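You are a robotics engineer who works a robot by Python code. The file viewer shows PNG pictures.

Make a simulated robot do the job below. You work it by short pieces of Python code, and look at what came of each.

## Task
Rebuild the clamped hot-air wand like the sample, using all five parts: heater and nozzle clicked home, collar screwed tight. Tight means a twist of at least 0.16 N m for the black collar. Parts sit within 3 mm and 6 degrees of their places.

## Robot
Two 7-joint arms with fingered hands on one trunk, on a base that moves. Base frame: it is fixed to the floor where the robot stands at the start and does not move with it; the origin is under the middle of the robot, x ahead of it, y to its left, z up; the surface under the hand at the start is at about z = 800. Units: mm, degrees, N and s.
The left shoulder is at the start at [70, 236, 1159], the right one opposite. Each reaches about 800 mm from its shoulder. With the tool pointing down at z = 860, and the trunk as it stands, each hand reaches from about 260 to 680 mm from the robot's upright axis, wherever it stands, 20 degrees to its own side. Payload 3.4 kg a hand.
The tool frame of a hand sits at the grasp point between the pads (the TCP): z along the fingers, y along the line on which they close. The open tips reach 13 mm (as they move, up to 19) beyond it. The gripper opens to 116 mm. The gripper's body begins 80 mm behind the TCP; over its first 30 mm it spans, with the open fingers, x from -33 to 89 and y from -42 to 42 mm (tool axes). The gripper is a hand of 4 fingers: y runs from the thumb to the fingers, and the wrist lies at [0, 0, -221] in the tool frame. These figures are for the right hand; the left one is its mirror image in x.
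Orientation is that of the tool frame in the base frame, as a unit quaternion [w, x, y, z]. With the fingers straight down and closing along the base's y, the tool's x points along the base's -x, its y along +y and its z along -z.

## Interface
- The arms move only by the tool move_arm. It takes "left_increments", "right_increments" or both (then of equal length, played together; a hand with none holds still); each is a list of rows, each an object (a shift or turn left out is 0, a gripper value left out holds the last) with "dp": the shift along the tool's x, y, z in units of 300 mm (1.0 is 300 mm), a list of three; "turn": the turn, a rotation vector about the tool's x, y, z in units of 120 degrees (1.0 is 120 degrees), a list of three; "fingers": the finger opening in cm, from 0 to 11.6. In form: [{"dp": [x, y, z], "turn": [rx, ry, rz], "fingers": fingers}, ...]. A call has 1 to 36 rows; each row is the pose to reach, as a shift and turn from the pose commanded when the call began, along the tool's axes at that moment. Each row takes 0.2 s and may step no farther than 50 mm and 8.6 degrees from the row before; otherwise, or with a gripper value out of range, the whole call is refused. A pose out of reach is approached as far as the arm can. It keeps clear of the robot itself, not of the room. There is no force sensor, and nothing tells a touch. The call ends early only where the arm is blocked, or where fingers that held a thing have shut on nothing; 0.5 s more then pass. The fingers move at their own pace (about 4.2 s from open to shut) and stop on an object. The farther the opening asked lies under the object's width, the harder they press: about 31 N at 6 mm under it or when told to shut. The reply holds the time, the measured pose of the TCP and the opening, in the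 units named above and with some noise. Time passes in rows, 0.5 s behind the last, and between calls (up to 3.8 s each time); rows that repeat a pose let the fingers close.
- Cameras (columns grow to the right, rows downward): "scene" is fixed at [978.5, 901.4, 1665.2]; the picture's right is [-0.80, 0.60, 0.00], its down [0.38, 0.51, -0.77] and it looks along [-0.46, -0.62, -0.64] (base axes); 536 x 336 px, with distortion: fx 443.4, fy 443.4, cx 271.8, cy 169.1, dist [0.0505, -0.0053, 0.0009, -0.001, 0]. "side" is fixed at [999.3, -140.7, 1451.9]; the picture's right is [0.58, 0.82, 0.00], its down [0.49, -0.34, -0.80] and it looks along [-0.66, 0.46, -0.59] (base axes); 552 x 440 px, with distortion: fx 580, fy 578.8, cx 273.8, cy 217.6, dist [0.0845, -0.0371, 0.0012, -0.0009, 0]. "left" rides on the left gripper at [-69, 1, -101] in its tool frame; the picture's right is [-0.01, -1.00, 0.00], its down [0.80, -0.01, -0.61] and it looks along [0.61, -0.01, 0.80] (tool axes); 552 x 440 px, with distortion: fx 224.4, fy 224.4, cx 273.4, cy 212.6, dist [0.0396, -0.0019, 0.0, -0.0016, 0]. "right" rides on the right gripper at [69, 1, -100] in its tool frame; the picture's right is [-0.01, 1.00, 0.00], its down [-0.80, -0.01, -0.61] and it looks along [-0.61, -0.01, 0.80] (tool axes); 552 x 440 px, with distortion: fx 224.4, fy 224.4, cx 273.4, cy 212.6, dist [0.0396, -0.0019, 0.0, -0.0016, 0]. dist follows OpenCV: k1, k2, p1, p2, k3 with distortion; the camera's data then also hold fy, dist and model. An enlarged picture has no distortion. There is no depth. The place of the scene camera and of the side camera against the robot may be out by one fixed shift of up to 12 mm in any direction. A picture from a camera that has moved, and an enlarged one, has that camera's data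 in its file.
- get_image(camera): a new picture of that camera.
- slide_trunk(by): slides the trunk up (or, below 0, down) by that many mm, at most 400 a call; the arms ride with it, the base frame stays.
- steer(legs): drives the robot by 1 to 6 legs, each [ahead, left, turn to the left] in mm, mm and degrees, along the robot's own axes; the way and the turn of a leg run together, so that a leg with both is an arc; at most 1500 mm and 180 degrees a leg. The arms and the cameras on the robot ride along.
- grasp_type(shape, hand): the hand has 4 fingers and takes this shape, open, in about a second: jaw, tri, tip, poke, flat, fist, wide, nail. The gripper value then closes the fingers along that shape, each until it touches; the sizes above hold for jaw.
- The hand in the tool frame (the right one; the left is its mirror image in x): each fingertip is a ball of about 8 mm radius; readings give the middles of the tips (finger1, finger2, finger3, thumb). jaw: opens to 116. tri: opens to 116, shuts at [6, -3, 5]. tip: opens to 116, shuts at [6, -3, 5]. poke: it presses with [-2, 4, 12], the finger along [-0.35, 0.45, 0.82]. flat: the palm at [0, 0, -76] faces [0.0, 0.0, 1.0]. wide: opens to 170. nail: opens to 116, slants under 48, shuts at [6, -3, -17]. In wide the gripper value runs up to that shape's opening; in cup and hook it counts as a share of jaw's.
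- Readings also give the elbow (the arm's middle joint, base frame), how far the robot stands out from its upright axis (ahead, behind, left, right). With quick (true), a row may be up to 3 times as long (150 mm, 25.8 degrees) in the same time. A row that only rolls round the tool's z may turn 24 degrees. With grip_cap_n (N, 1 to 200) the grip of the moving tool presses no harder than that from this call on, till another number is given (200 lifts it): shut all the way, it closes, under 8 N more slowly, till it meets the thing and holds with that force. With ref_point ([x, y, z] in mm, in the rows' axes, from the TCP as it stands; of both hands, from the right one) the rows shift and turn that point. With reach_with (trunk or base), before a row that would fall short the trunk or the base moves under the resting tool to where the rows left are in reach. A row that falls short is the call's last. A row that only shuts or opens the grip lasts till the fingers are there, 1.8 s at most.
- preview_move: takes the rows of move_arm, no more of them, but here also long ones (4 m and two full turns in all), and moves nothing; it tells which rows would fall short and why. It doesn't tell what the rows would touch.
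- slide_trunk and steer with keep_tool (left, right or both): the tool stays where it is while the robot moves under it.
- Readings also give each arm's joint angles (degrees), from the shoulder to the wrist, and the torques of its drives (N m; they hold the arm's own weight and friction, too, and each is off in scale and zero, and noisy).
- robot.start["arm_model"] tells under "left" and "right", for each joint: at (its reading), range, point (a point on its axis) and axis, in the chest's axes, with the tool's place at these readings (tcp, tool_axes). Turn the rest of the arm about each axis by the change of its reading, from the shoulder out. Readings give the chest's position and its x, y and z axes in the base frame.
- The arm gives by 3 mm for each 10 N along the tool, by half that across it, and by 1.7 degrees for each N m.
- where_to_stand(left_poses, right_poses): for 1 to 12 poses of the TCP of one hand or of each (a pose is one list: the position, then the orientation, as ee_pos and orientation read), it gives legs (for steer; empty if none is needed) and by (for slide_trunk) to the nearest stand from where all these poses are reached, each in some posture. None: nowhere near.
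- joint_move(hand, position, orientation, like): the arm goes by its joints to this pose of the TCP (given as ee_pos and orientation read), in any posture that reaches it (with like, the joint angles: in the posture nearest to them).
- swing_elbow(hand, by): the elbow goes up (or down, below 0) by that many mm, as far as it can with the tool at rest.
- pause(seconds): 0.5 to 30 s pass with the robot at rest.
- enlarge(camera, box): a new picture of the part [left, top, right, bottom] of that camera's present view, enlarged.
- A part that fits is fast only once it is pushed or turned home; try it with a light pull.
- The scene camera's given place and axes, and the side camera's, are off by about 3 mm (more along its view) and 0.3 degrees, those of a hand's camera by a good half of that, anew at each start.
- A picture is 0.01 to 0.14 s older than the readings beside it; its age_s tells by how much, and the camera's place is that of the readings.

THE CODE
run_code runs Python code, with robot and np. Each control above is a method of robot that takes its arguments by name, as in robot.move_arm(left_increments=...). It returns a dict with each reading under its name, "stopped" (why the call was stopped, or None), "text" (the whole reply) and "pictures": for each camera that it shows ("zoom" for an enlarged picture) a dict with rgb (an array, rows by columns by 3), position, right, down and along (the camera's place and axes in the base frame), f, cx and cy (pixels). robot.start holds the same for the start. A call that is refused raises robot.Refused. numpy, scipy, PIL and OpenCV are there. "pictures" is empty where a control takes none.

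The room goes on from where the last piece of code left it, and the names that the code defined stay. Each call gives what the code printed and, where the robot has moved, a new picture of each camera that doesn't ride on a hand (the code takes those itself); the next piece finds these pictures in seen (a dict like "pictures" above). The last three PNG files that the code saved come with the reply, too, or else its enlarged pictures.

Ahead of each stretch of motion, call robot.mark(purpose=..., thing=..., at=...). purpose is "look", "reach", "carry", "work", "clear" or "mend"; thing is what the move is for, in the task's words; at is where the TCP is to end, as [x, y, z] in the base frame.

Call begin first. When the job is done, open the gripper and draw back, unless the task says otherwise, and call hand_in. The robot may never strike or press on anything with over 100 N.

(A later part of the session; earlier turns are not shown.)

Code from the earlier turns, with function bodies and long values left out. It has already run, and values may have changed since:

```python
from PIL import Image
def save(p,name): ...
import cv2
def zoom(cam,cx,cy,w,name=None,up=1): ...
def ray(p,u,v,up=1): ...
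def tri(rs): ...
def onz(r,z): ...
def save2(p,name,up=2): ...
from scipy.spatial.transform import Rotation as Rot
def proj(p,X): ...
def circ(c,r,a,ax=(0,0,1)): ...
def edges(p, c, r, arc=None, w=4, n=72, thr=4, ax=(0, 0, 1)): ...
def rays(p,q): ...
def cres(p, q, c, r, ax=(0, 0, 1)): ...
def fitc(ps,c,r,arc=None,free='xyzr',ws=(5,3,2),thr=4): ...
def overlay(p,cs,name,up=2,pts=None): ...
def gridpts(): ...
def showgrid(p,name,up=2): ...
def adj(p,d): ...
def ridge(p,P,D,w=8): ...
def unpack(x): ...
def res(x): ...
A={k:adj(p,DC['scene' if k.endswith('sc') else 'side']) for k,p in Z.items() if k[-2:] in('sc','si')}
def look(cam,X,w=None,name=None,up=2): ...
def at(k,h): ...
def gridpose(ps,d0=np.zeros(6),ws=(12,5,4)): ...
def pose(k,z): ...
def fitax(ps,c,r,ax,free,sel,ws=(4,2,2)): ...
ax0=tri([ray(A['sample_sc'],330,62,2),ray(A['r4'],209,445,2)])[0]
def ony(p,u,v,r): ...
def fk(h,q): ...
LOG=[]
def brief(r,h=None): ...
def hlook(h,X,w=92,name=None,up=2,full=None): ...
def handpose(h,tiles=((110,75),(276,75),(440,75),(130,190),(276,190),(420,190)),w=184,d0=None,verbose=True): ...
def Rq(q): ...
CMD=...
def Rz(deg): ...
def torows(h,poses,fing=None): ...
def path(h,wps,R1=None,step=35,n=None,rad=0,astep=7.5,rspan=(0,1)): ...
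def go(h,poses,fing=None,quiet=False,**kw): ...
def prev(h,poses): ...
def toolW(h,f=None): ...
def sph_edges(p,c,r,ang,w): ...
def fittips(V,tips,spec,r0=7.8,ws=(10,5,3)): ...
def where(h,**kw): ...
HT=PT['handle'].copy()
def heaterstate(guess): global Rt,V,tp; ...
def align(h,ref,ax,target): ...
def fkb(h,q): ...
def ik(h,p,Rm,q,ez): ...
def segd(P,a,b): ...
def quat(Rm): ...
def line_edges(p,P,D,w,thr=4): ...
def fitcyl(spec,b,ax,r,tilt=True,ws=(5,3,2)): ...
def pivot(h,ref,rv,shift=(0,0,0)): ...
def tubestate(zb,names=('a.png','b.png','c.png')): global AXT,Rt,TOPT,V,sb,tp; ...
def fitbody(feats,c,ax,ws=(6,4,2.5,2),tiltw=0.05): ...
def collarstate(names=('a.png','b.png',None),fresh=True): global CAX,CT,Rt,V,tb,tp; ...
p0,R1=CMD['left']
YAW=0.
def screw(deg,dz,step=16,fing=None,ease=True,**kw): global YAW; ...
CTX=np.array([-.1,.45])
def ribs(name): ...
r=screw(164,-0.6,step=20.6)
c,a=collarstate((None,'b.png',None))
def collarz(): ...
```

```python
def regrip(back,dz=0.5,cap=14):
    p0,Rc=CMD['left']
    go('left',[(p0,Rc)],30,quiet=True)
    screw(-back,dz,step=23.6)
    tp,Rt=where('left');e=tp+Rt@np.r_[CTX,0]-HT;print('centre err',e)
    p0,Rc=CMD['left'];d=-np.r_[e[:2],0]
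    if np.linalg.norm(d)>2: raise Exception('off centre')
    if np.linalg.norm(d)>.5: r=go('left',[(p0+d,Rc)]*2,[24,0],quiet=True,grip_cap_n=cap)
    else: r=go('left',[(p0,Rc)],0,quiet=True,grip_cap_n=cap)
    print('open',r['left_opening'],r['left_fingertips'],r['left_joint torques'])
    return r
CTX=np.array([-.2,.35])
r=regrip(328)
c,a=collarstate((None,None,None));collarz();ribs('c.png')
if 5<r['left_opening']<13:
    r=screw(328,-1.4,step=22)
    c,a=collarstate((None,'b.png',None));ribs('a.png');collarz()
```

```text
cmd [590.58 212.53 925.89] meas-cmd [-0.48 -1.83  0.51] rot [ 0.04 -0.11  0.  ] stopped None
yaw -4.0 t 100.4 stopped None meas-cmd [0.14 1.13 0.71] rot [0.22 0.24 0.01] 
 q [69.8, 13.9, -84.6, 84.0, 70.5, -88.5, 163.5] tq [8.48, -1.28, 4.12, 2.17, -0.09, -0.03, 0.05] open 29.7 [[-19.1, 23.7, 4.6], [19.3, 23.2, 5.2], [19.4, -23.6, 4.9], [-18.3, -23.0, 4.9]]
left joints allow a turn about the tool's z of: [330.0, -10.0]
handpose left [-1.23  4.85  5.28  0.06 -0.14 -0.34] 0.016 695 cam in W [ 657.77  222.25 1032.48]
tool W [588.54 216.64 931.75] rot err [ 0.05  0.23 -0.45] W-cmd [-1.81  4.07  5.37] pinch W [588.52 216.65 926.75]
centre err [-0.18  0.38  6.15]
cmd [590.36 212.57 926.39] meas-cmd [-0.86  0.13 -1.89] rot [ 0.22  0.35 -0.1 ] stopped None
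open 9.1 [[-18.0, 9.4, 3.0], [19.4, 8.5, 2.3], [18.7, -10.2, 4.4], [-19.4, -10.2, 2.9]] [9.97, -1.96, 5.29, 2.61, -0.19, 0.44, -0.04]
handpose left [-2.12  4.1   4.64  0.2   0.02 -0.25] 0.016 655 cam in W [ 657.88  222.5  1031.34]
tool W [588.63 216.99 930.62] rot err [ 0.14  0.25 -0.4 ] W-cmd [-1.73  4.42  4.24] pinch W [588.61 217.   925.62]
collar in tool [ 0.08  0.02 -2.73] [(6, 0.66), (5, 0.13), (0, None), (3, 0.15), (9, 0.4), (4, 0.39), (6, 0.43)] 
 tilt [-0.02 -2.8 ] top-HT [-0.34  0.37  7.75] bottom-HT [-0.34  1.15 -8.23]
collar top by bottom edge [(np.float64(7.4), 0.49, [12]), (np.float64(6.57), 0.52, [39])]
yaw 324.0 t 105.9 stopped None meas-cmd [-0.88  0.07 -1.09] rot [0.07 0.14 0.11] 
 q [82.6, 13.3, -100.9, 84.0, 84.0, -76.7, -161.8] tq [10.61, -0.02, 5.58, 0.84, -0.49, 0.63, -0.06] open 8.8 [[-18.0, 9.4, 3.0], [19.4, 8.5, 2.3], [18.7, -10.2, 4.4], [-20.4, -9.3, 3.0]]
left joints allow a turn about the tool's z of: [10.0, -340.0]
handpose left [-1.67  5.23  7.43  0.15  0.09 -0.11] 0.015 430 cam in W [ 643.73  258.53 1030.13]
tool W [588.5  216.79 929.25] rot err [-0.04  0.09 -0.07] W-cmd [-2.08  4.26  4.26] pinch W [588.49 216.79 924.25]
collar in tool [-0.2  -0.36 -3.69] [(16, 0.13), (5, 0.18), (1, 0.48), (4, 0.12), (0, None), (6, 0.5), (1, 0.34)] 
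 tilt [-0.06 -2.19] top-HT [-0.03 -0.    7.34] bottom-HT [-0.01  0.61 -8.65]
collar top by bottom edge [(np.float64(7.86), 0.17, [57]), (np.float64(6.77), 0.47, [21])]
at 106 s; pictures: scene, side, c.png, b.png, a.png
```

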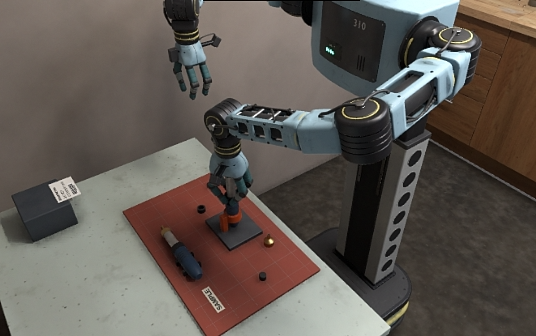

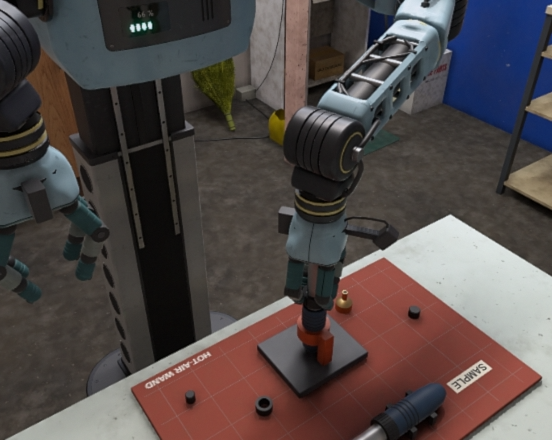

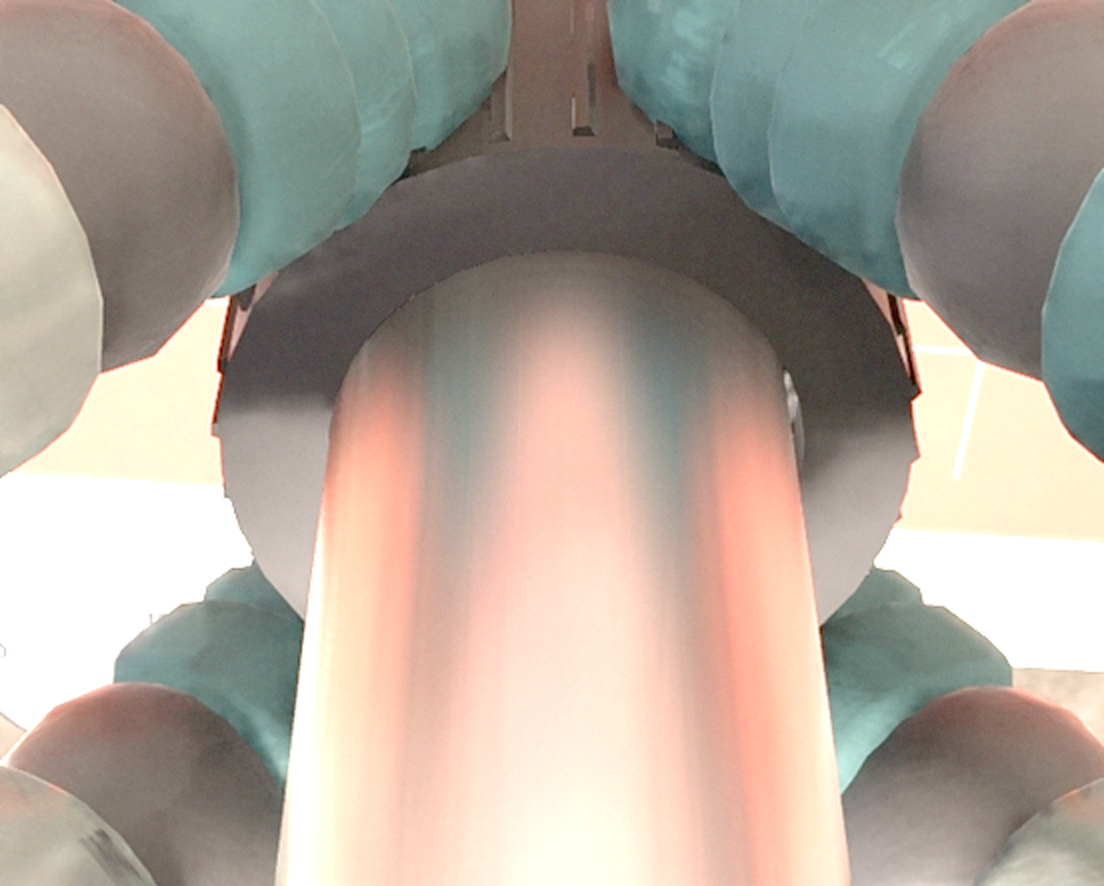

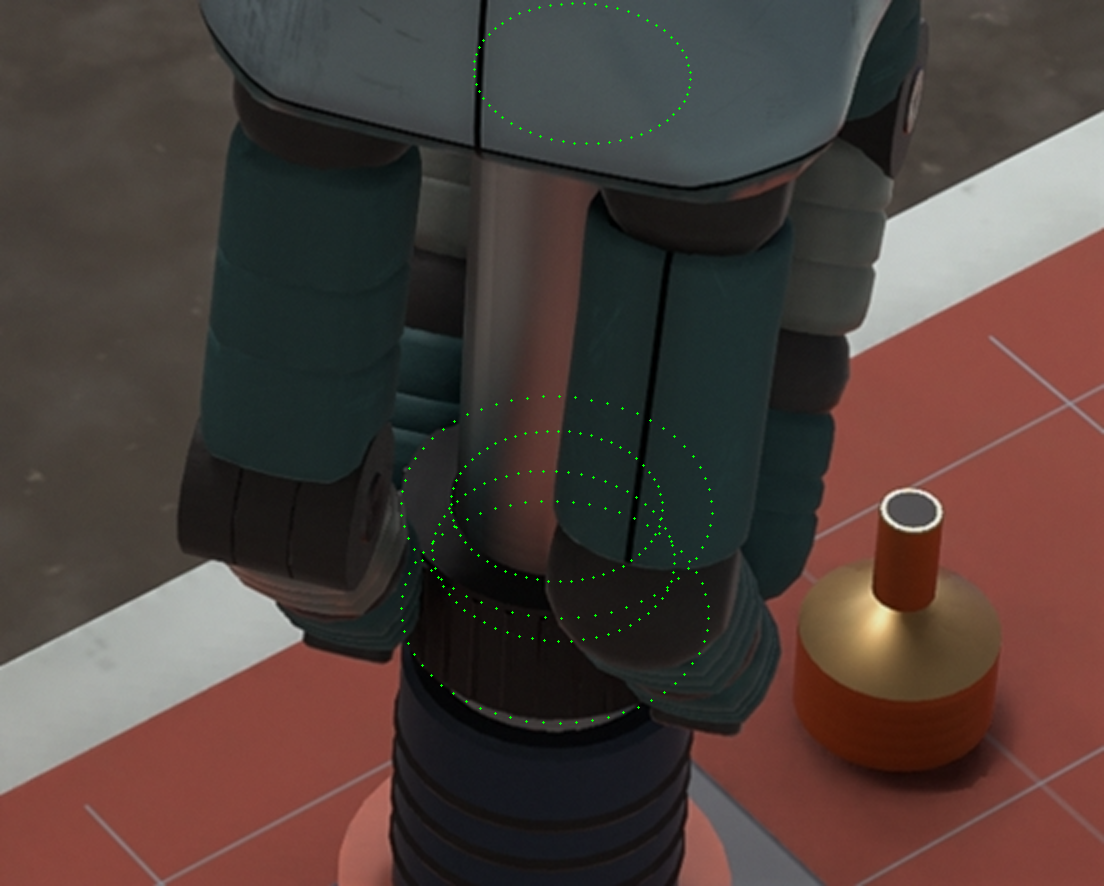

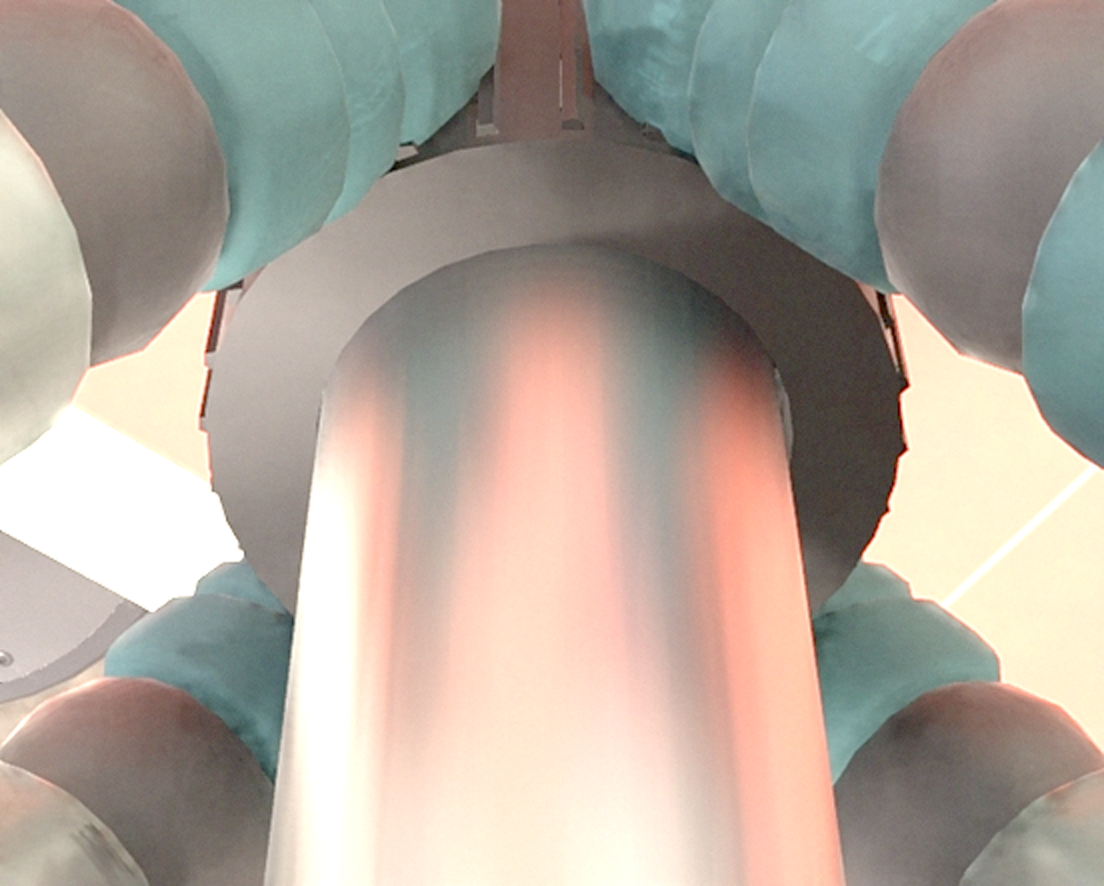

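```python
def oncyl(p,u,v,rad):
    o,d=ray(p,u,v,2);w=o-HT;a_=d[0]**2+d[1]**2;b=w[0]*d[0]+w[1]*d[1];c_=w[0]**2+w[1]**2-rad*rad
    return (o+d*(-b-np.sqrt(b*b-a_*c_))/a_)[2]-HT[2]
print(fitcyl([(A['handle_si'],-22,-17),(A['handle_sc'],-22,-17)],HT,np.array([0,0,1.]),15.8,False))
for v in (370,447,490,531,571): print(v,oncyl(A['handle_si'],542,v,15.7))
for nm,u,rad in [('collar top in',648,11),('collar top',657,16.6),('collar bottom',738,16.6),('ring1',815,15.7),('ring2',846,15.7),('ring3',877,15.7),('ring4',908,15.7)]:
    print(nm,round(ony(A['r4'],u,444,rad)-ax0[1],2))
```

```text
(array([588.85, 216.7 , 925.6 ]), array([-0.,  0.,  1.]), np.float64(15.915866775894644), np.float64(0.028775198251931755))
370 -13.168260318092393
447 -24.89094367858104
490 -31.54021097293912
531 -37.950520389280314
571 -44.27188611644635
collar top in 84.07
collar top 83.73
collar bottom 99.49
ring1 114.86
ring2 120.9
ring3 126.94
ring4 132.98
at 106 s; pictures: none, as the robot has not moved
```

```python
def collarz(g):
    ps_=look('side',HT+[0,0,10],92,'b.png');out=[]
    for h,rad,arc in [(-16,16.6,(-60,60)),(0,16.6,(-130,130))]:
        try:
            v,e,n=fitc([ps_],HT+[0,0,g+h],rad,arc,free='z',ws=(3,2));out.append((round(float(v[2]-h-HT[2]),2),e,n))
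        except Exception as ex_: out.append(None)
    print('collar top',out)
def ribs(name):
    p=zoom('left',272,180,92);im=(255*np.clip(np.asarray(p['rgb'],float)/90,0,1)**0.6).astype('uint8')
    Image.fromarray(cv2.resize(im,None,fx=2,fy=2,interpolation=cv2.INTER_CUBIC)).save(name);return p
CTX=np.array([-.2,0.])
r=regrip(328,dz=1.3)
ribs('c.png')
if 5<r['left_opening']<13:
    r=screw(240,-2.4,step=22)
    where('left');ribs('a.png');collarz(6.86)
```

```text
cmd [590.58 212.53 924.99] meas-cmd [-0.98 -0.73  1.21] rot [0.   0.   0.22] stopped None
yaw -4.0 t 110.9 stopped None meas-cmd [ 0.76 -0.74 -0.19] rot [-0.    0.11  0.01] 
 q [69.9, 13.9, -84.6, 84.1, 70.6, -88.3, 163.6] tq [8.78, -0.39, 3.92, 2.62, -0.02, 0.02, 0.04] open 30.1 [[-18.4, 23.4, 4.1], [18.6, 23.2, 5.0], [19.1, -23.3, 5.0], [-19.0, -23.8, 5.3]]
left joints allow a turn about the tool's z of: [330.0, -10.0]
handpose left [-1.07  5.14  6.09  0.25 -0.09 -0.23] 0.017 725 cam in W [ 658.13  222.14 1032.49]
tool W [589.14 216.15 931.62] rot err [-0.03  0.11 -0.26] W-cmd [-1.4   3.51  5.33] pinch W [589.13 216.15 926.62]
centre err [ 0.43 -0.46  6.02]
cmd [590.11 213.1  926.29] meas-cmd [-0.01 -1.   -1.09] rot [-0.    0.11  0.01] stopped None
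open 8.5 [[-19.3, 12.4, 4.7], [18.7, 9.4, 4.3], [18.1, -10.3, 4.4], [-19.6, -11.2, 4.0]] [9.34, -0.71, 4.63, 3.32, 0.27, -0.3, 0.05]
yaw 236.0 t 116.0 stopped None meas-cmd [ 0.18 -1.25 -0.59] rot [ 0.15  0.05 -0.21] 
 q [80.1, 13.8, -97.7, 84.3, 80.9, -79.2, -74.2] tq [8.65, -0.17, 3.85, 2.45, 0.55, -0.71, -0.03] open 8.6 [[-19.2, 11.4, 4.0], [19.3, 9.5, 3.1], [18.8, -9.3, 3.5], [-19.8, -9.0, 3.1]]
left joints allow a turn about the tool's z of: [90.0, -250.0]
handpose left [-4.09  3.13  5.33 -0.05  0.11  0.02] 0.015 318 cam in W [ 549.51  272.33 1030.73]
tool W [588.96 216.06 929.51] rot err [ 0.26 -0.05 -0.44] W-cmd [-1.45  3.11  5.62] pinch W [588.97 216.08 924.51]
collar top [(6.36, 0.21, [8]), (6.88, 0.31, [22])]
at 116 s; pictures: scene, side, c.png, a.png, b.png
```

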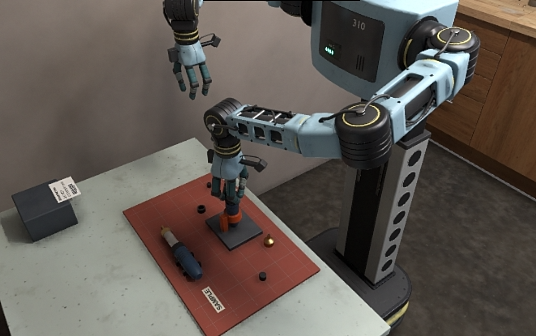

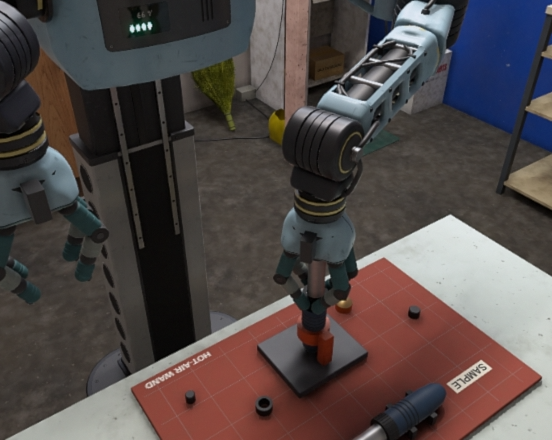

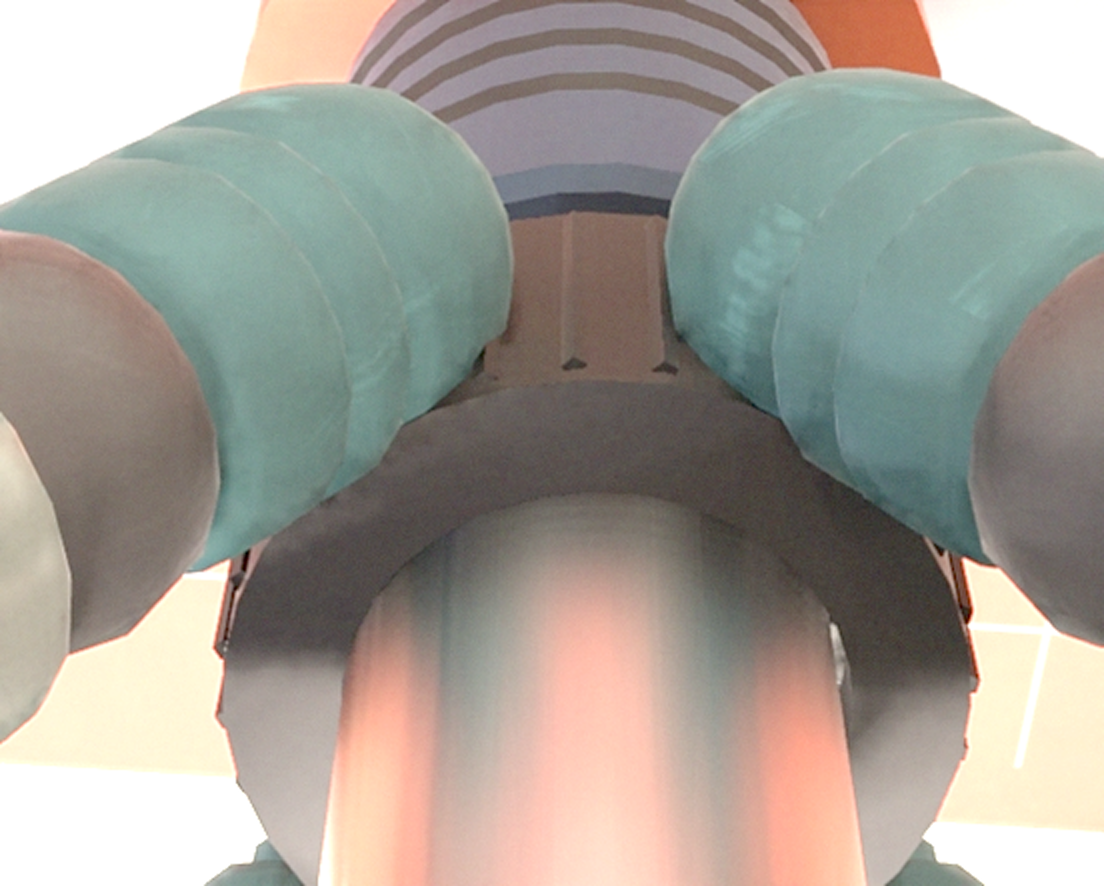

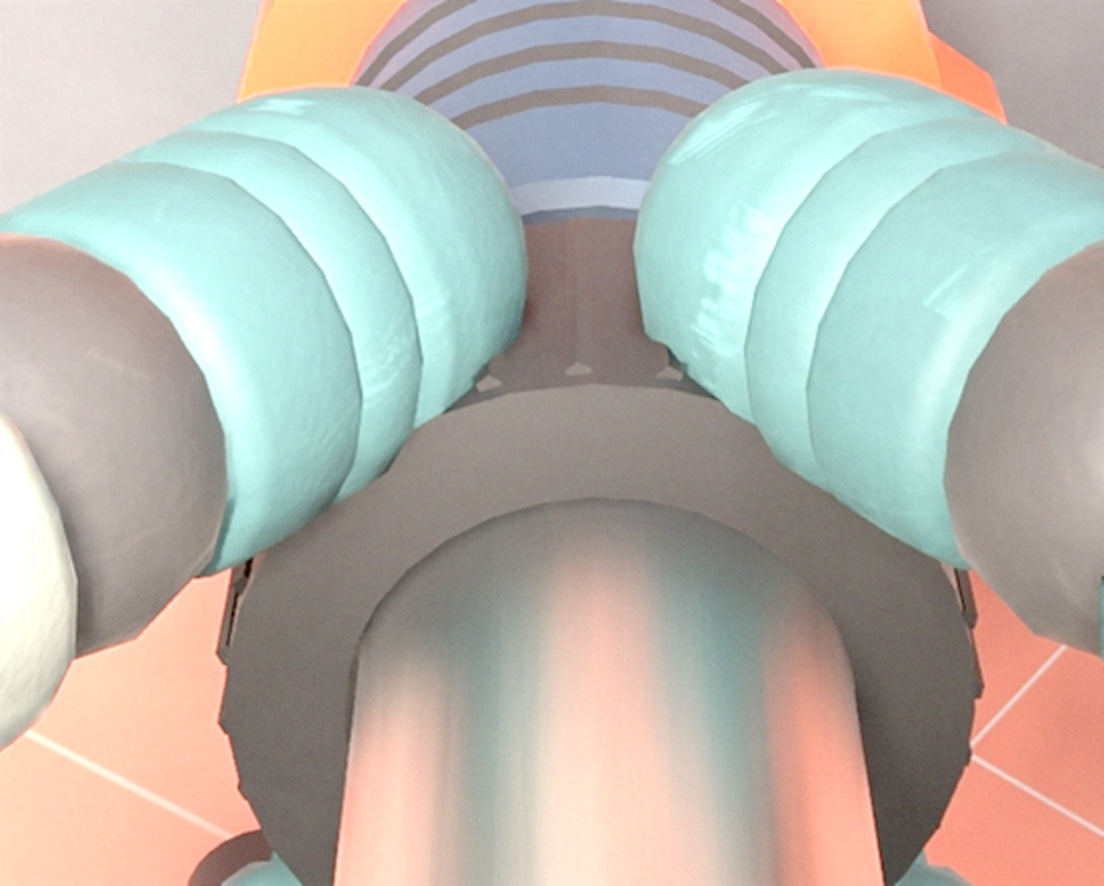

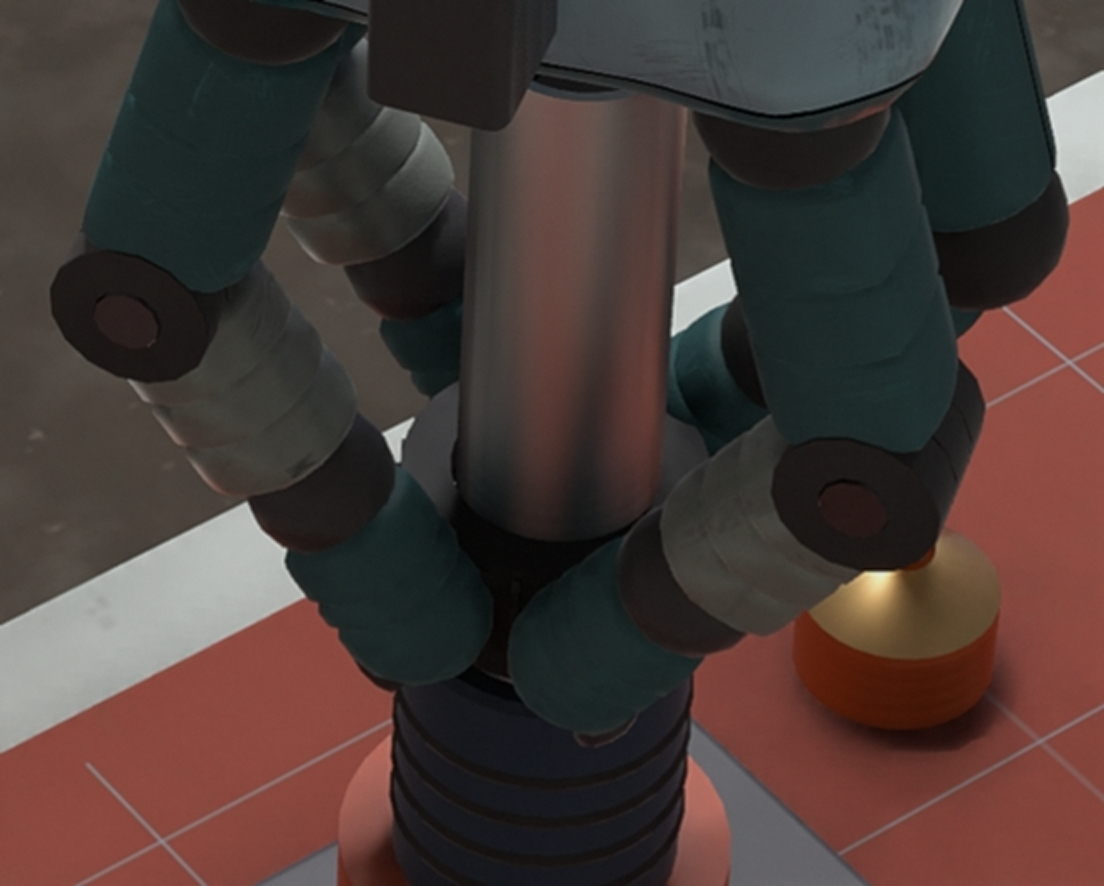

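```python
r=screw(88,-0.35,step=22)
where('left');ribs('a.png');collarz(6.5)
```

```text
yaw 324.0 t 117.5 stopped None meas-cmd [ 0.96 -0.59  0.36] rot [0.29 0.22 0.  ] 
 q [82.5, 13.3, -100.6, 84.1, 83.8, -77.2, -161.8] tq [8.94, -0.43, 4.16, 1.45, 0.12, -0.29, -0.07] open 8.6 [[-19.2, 11.4, 4.0], [19.3, 9.5, 3.1], [19.6, -10.0, 4.2], [-19.8, -9.0, 3.1]]
left joints allow a turn about the tool's z of: [10.0, -340.0]
handpose left [-2.33  3.48  7.41  0.1  -0.02 -0.09] 0.013 418 cam in W [ 643.57  257.78 1030.11]
tool W [588.14 216.56 929.12] rot err [ 0.19  0.15 -0.19] W-cmd [-2.    3.57  5.58] pinch W [588.13 216.58 924.12]
collar top [(6.5, 0.22, [60]), (6.58, 0.13, [28])]
at 118 s; pictures: scene, side, a.png, b.png
```

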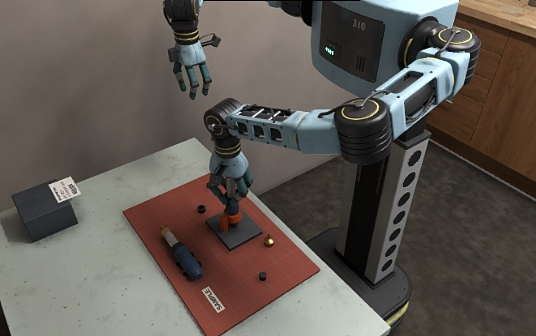

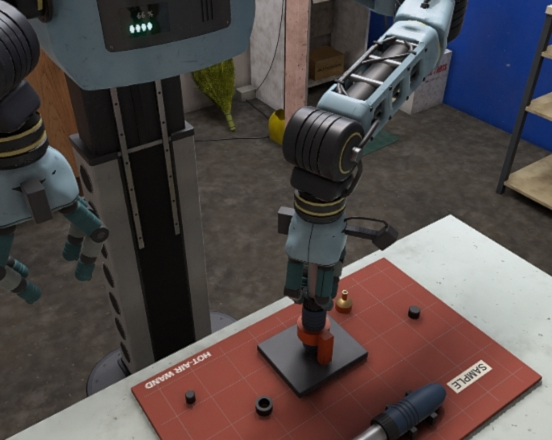

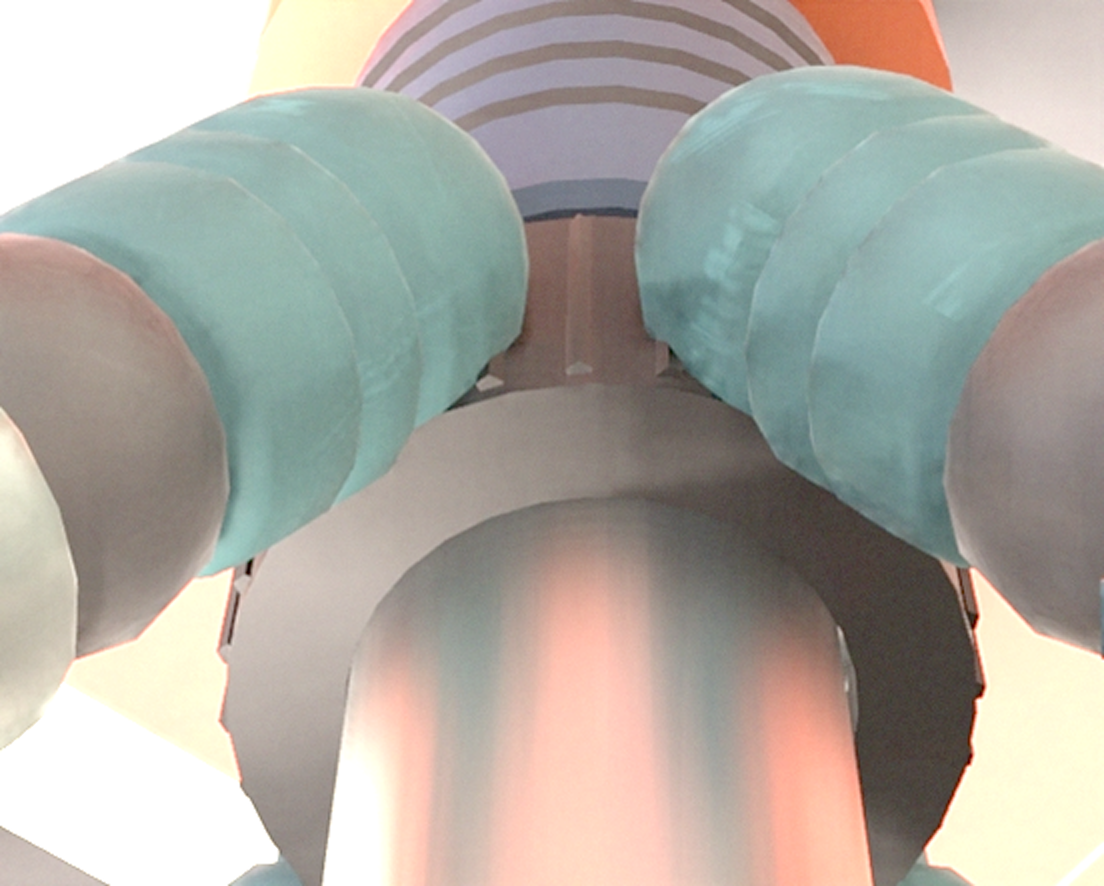

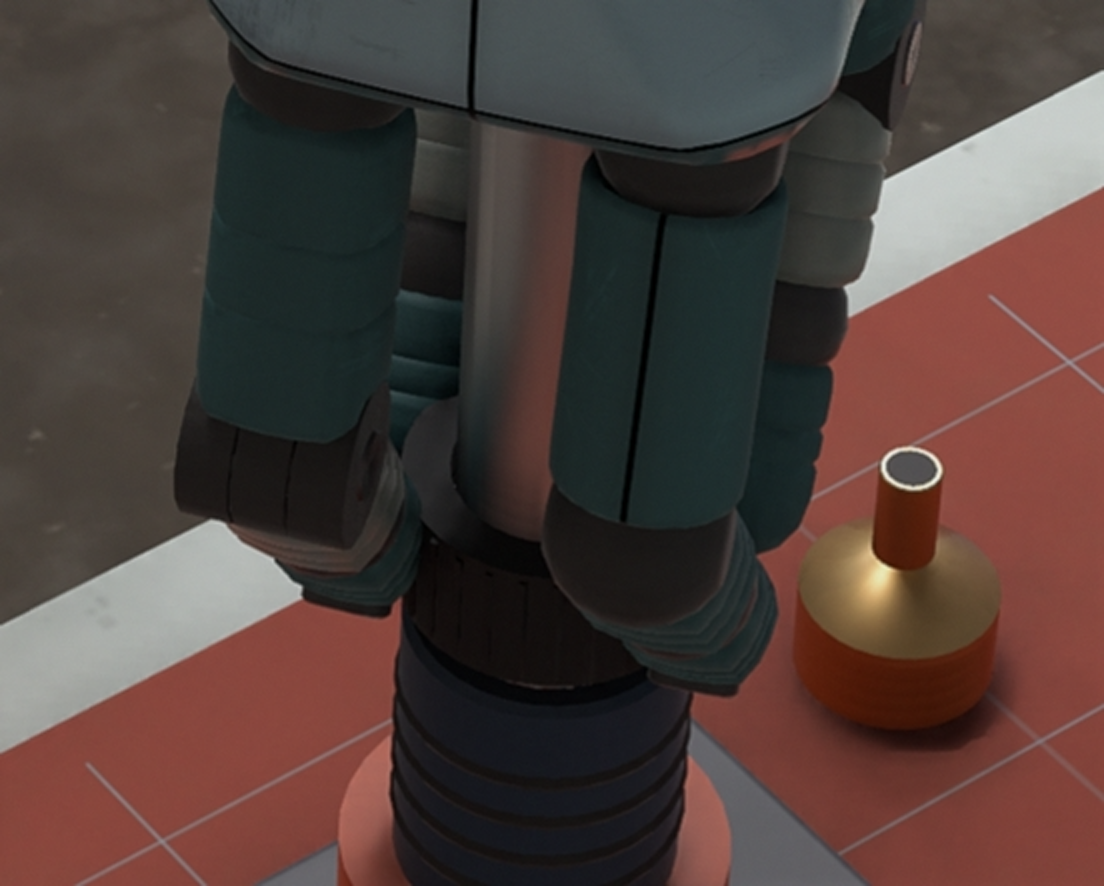

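```python
r=regrip(328,dz=1.5)
ribs('c.png')
if 5<r['left_opening']<13:
    r=screw(80,-1.7,step=21)
    for k in range(8):
        if r['left_joint torques'][6]<-0.15 or r['stopped']: break
        r=screw(14,-.06,step=14)
    where('left');ribs('a.png');collarz(6.0)
```

```text
cmd [590.14 212.99 923.54] meas-cmd [ 0.56 -0.59  0.76] rot [0.33 0.11 0.  ] stopped None
yaw -4.0 t 122.1 stopped None meas-cmd [-0.41 -0.6   0.66] rot [-0.01  0.34 -0.1 ] 
 q [70.6, 14.0, -85.8, 84.1, 71.5, -87.5, 163.8] tq [8.59, -1.23, 3.89, 2.46, -0.04, -0.01, 0.06] open 31.3 [[-18.3, 24.3, 3.9], [19.1, 22.7, 4.2], [18.7, -22.8, 5.5], [-18.8, -22.8, 4.5]]
left joints allow a turn about the tool's z of: [330.0, -10.0]
handpose left [-0.61  5.23  5.55  0.13 -0.12 -0.38] 0.017 720 cam in W [ 657.39  222.13 1031.85]
tool W [588.1  216.45 931.17] rot err [-0.01  0.26 -0.48] W-cmd [-2.01  3.35  6.13] pinch W [588.08 216.45 926.17]
centre err [-0.6  -0.16  5.56]
cmd [590.71 213.26 925.04] meas-cmd [-1.01 -0.76 -0.94] rot [ 0.11  0.23 -0.33] stopped None
open 12.0 [[-18.8, 10.7, 2.1], [18.7, 10.3, 2.3], [19.7, -10.5, 3.2], [-20.2, -8.2, 2.8]] [8.76, -0.63, 4.24, 2.51, 0.14, -0.55, -0.03]
yaw 76.0 t 125.8 stopped None meas-cmd [-0.26 -0.66  0.66] rot [0.03 0.41 0.22] 
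 q [75.0, 14.3, -91.3, 84.1, 76.1, -83.7, 85.0] tq [8.32, 0.31, 4.13, 1.54, 0.02, -0.53, -0.22] open 12.0 [[-18.8, 10.7, 2.1], [19.5, 9.7, 2.6], [19.7, -10.5, 3.2], [-19.7, -7.8, 1.2]]
left joints allow a turn about the tool's z of: [250.0, -90.0]
handpose left [-0.97  3.93  5.3   0.13 -0.24 -0.25] 0.009 327 cam in W [ 607.33  150.03 1030.4 ]
tool W [588.78 216.9  929.64] rot err [ 0.12  0.3  -0.05] W-cmd [-2.09  3.44  6.3 ] pinch W [588.75 216.91 924.64]
collar top [(6.16, 0.25, [19]), (6.17, 0.23, [13])]
at 126 s; pictures: scene, side, c.png, a.png, b.png
```

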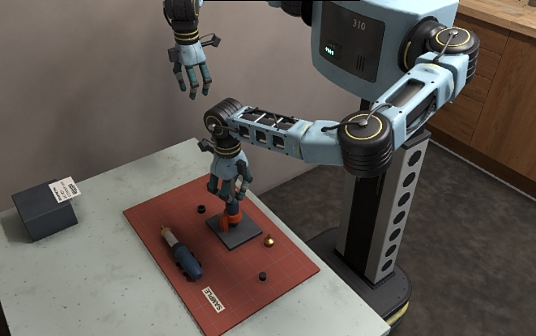

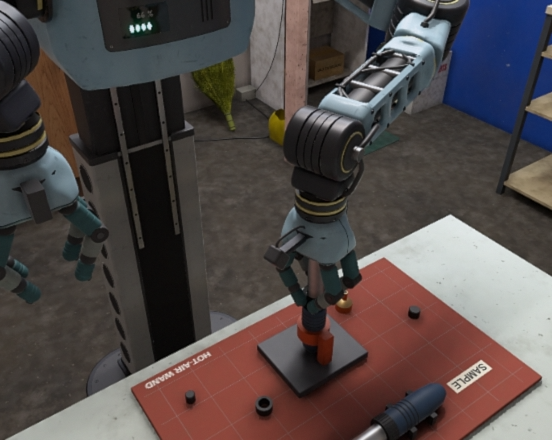

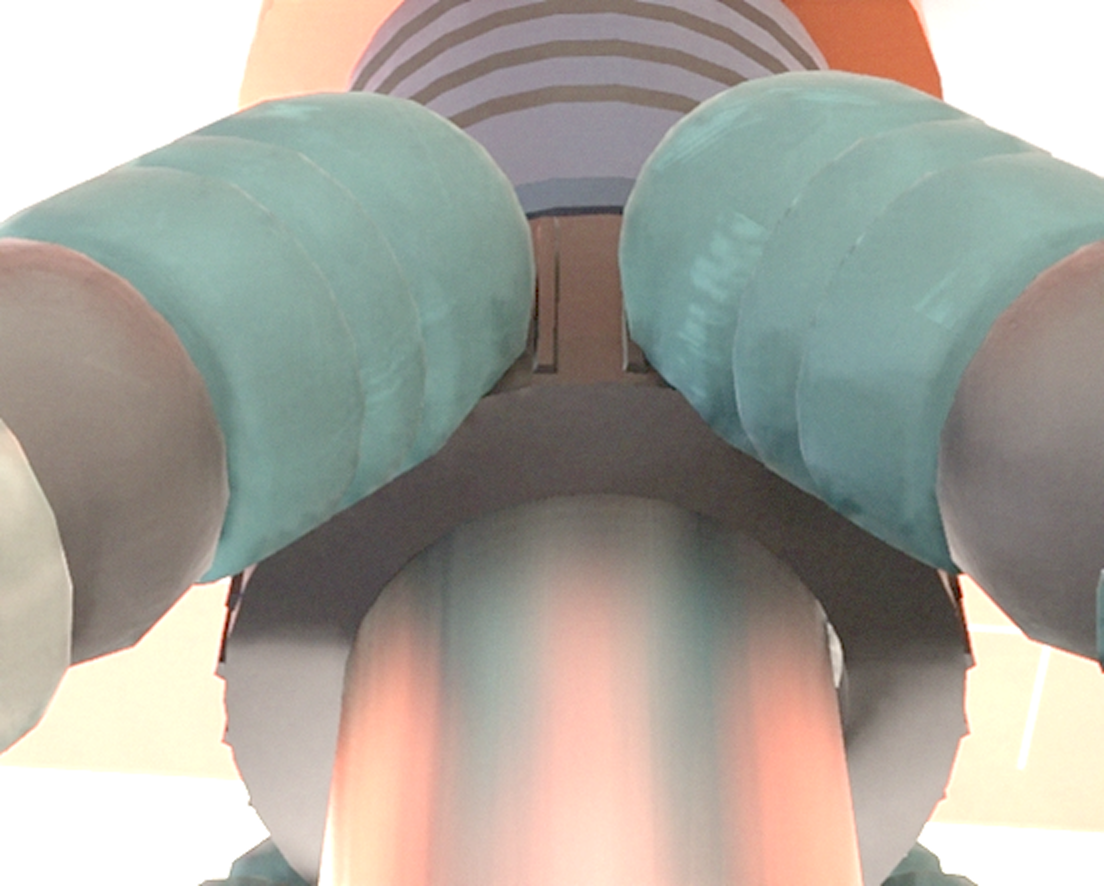

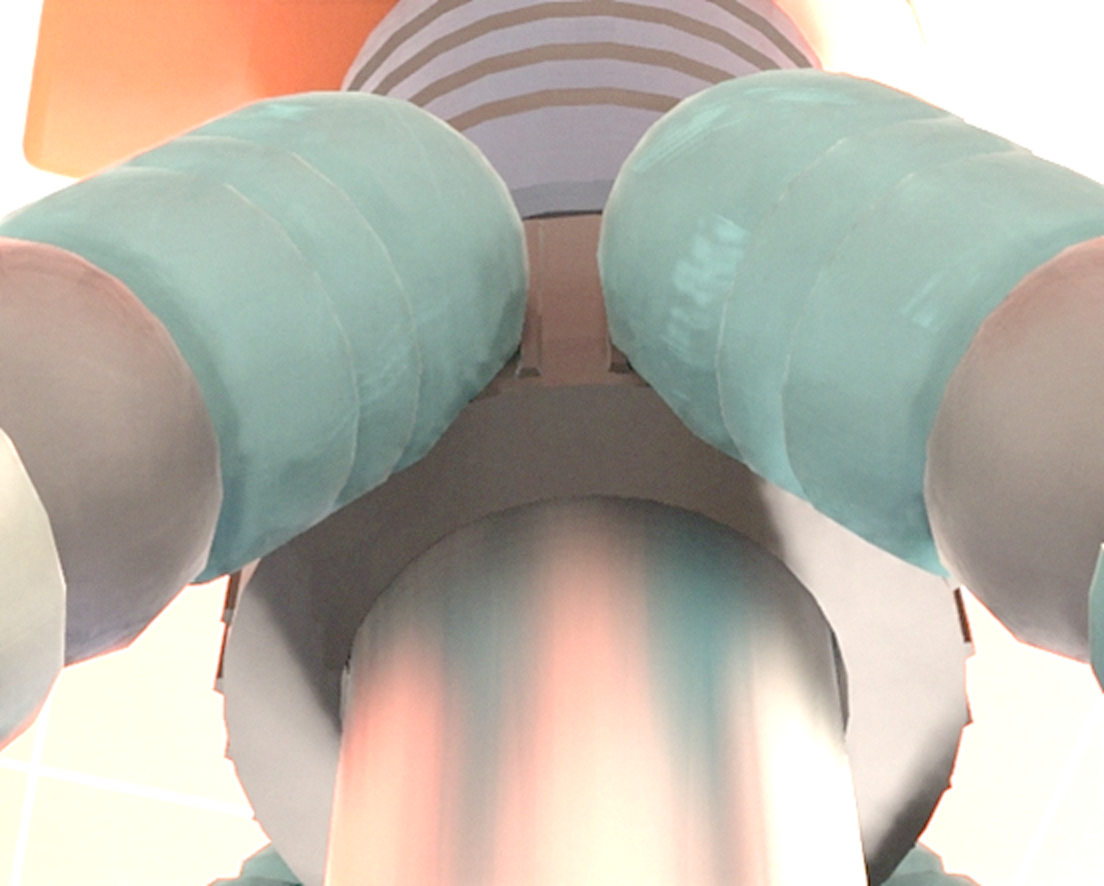

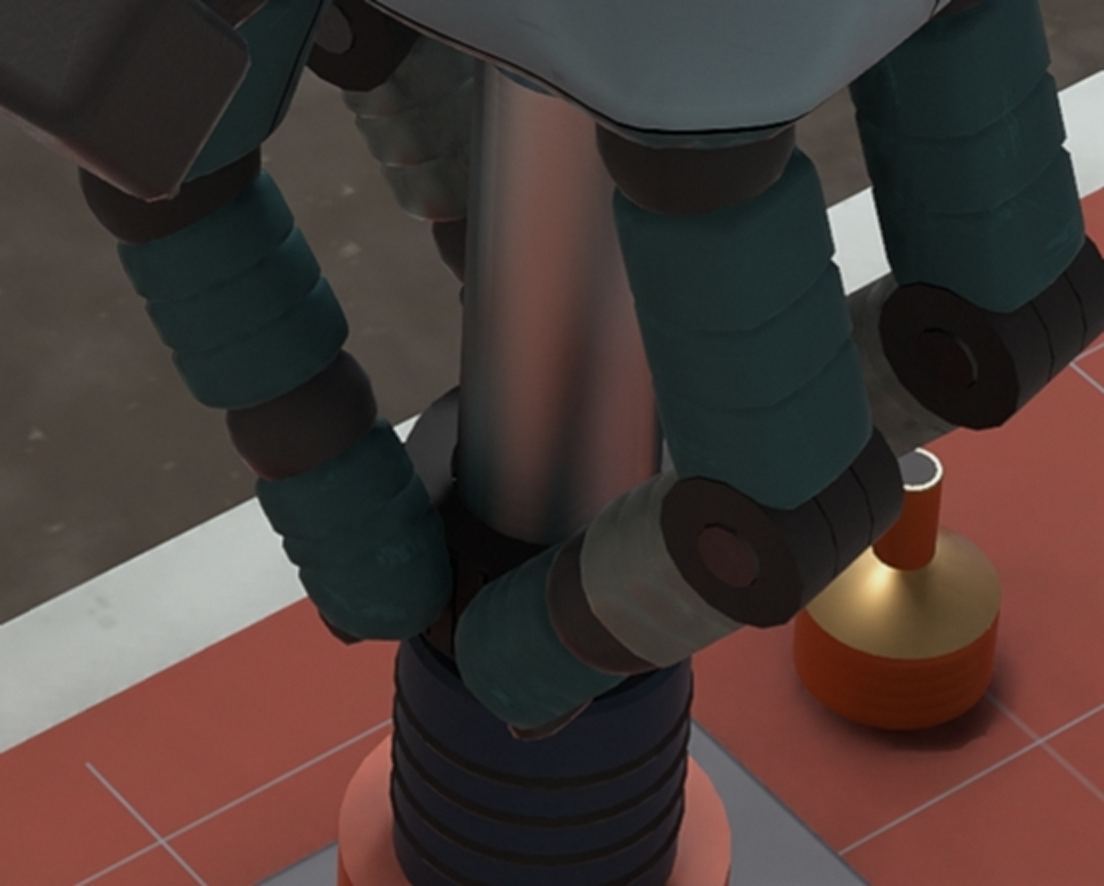

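```python
r=screw(8,0,step=4)
where('left');ribs('a.png');collarz(6.1)
```

```text
yaw 84.0 t 126.6 stopped None meas-cmd [-0.39 -0.67  0.66] rot [0.15 0.17 0.65] 
 q [75.2, 14.3, -91.6, 84.4, 76.0, -83.5, 77.7] tq [8.63, -0.68, 3.87, 2.2, 0.22, -0.4, -0.3] open 12.0 [[-18.8, 10.7, 2.1], [19.5, 9.7, 2.6], [19.7, -10.5, 3.2], [-20.2, -7.3, 1.5]]
left joints allow a turn about the tool's z of: [250.0, -100.0]
handpose left [-0.78  4.16  5.88  0.02 -0.17 -0.02] 0.008 277 cam in W [ 598.12  148.46 1030.48]
tool W [588.71 217.   929.57] rot err [0.06 0.14 0.43] W-cmd [-2.18  3.53  6.24] pinch W [588.7  217.01 924.58]
collar top [(6.23, 0.21, [25]), (6.28, 0.19, [10])]
at 127 s; pictures: scene, side, a.png, b.png
```

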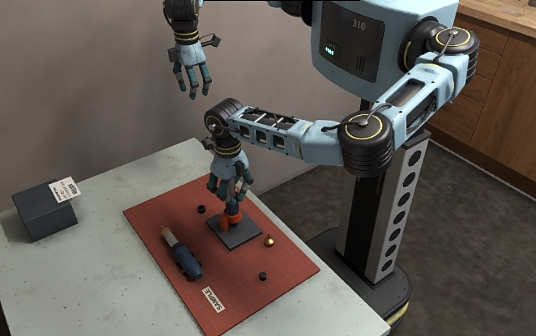

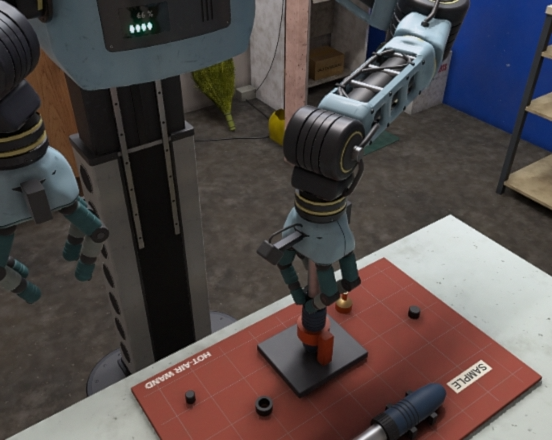

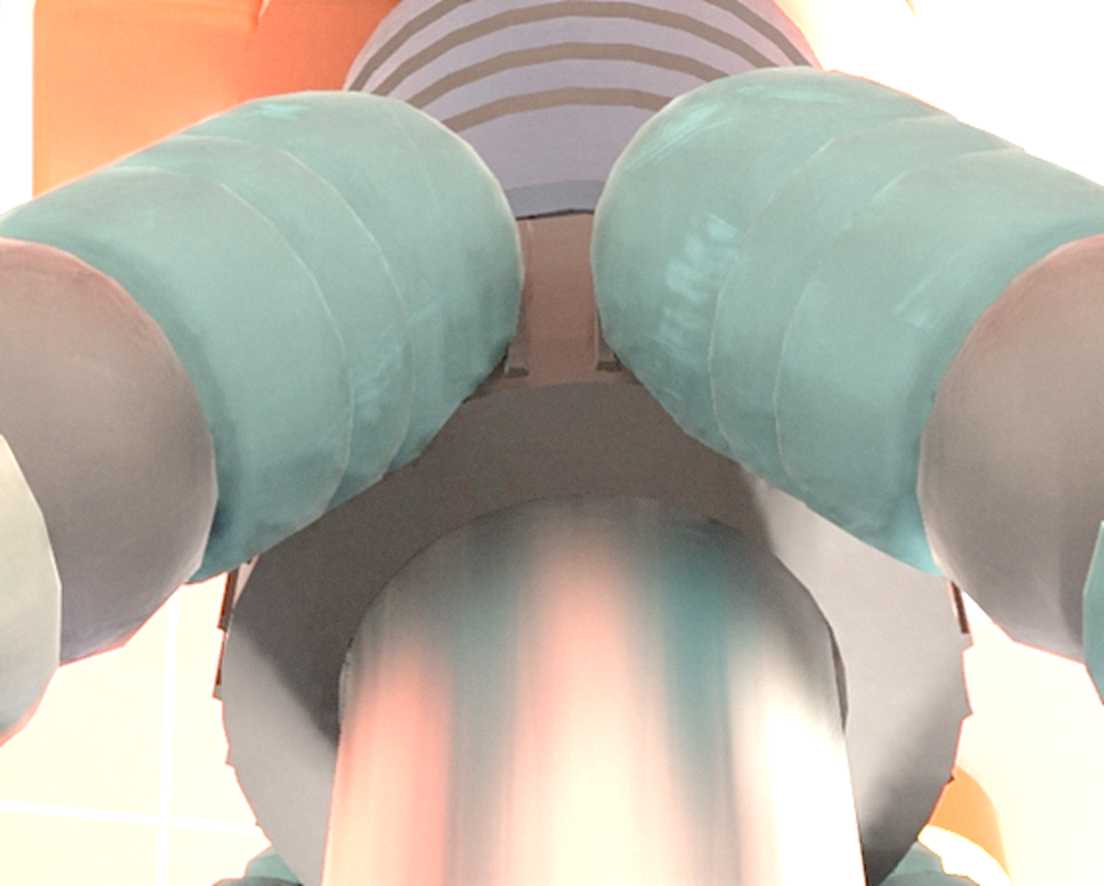

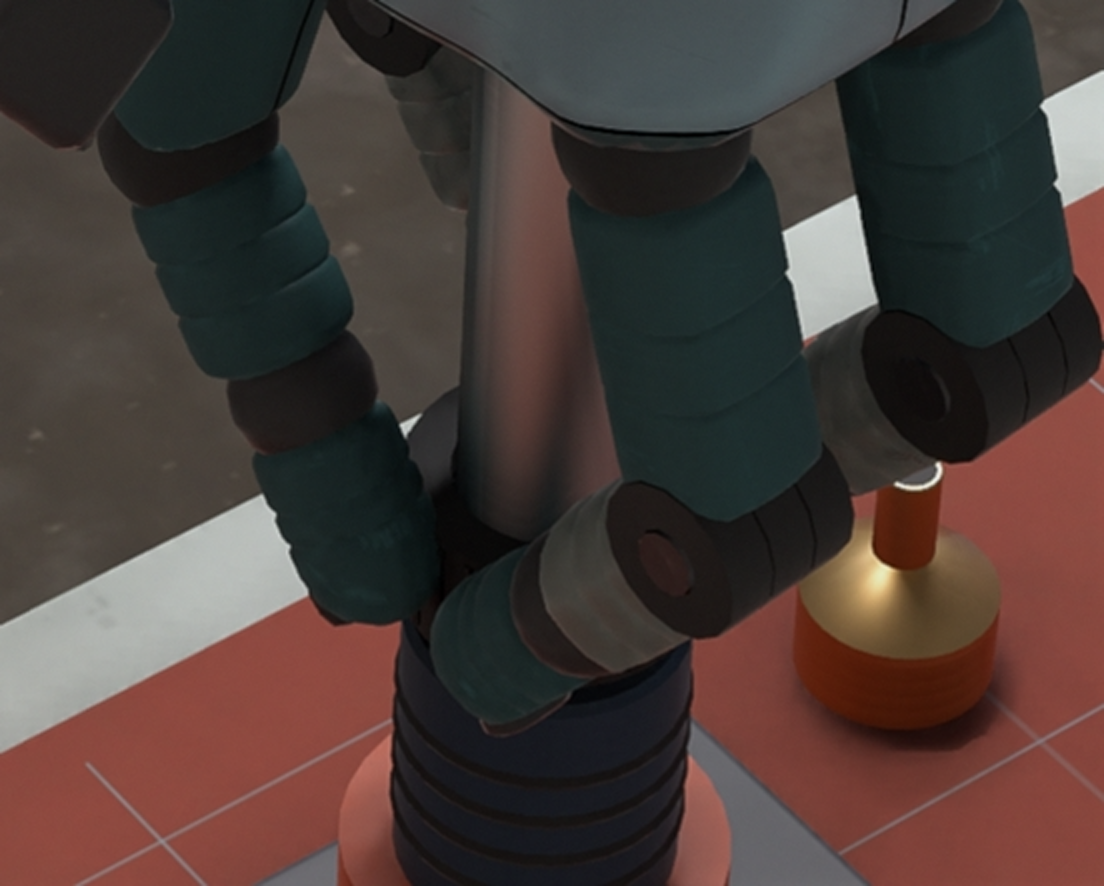

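```python
r=screw(5,0,step=2.5)
where('left');ribs('a.png')
```

```text
yaw 89.0 t 127.3 stopped None meas-cmd [-0.31 -0.67  0.46] rot [0.32 0.16 0.62] 
 q [75.3, 13.9, -91.8, 83.8, 76.2, -83.5, 72.5] tq [8.6, -1.66, 4.05, 2.16, 0.13, 0.19, -0.39] open 11.9 [[-18.8, 10.7, 2.1], [19.5, 9.7, 2.6], [19.7, -10.5, 3.2], [-20.2, -7.3, 1.5]]
left joints allow a turn about the tool's z of: [240.0, -100.0]
handpose left [-0.37  2.71  5.67 -0.12 -0.12 -0.1 ] 0.009 246 cam in W [ 592.33  147.61 1030.17]
tool W [588.84 217.02 929.47] rot err [0.24 0.21 0.4 ] W-cmd [-2.06  3.55  6.14] pinch W [588.83 217.04 924.47]
at 127 s; pictures: scene, side, a.png
```

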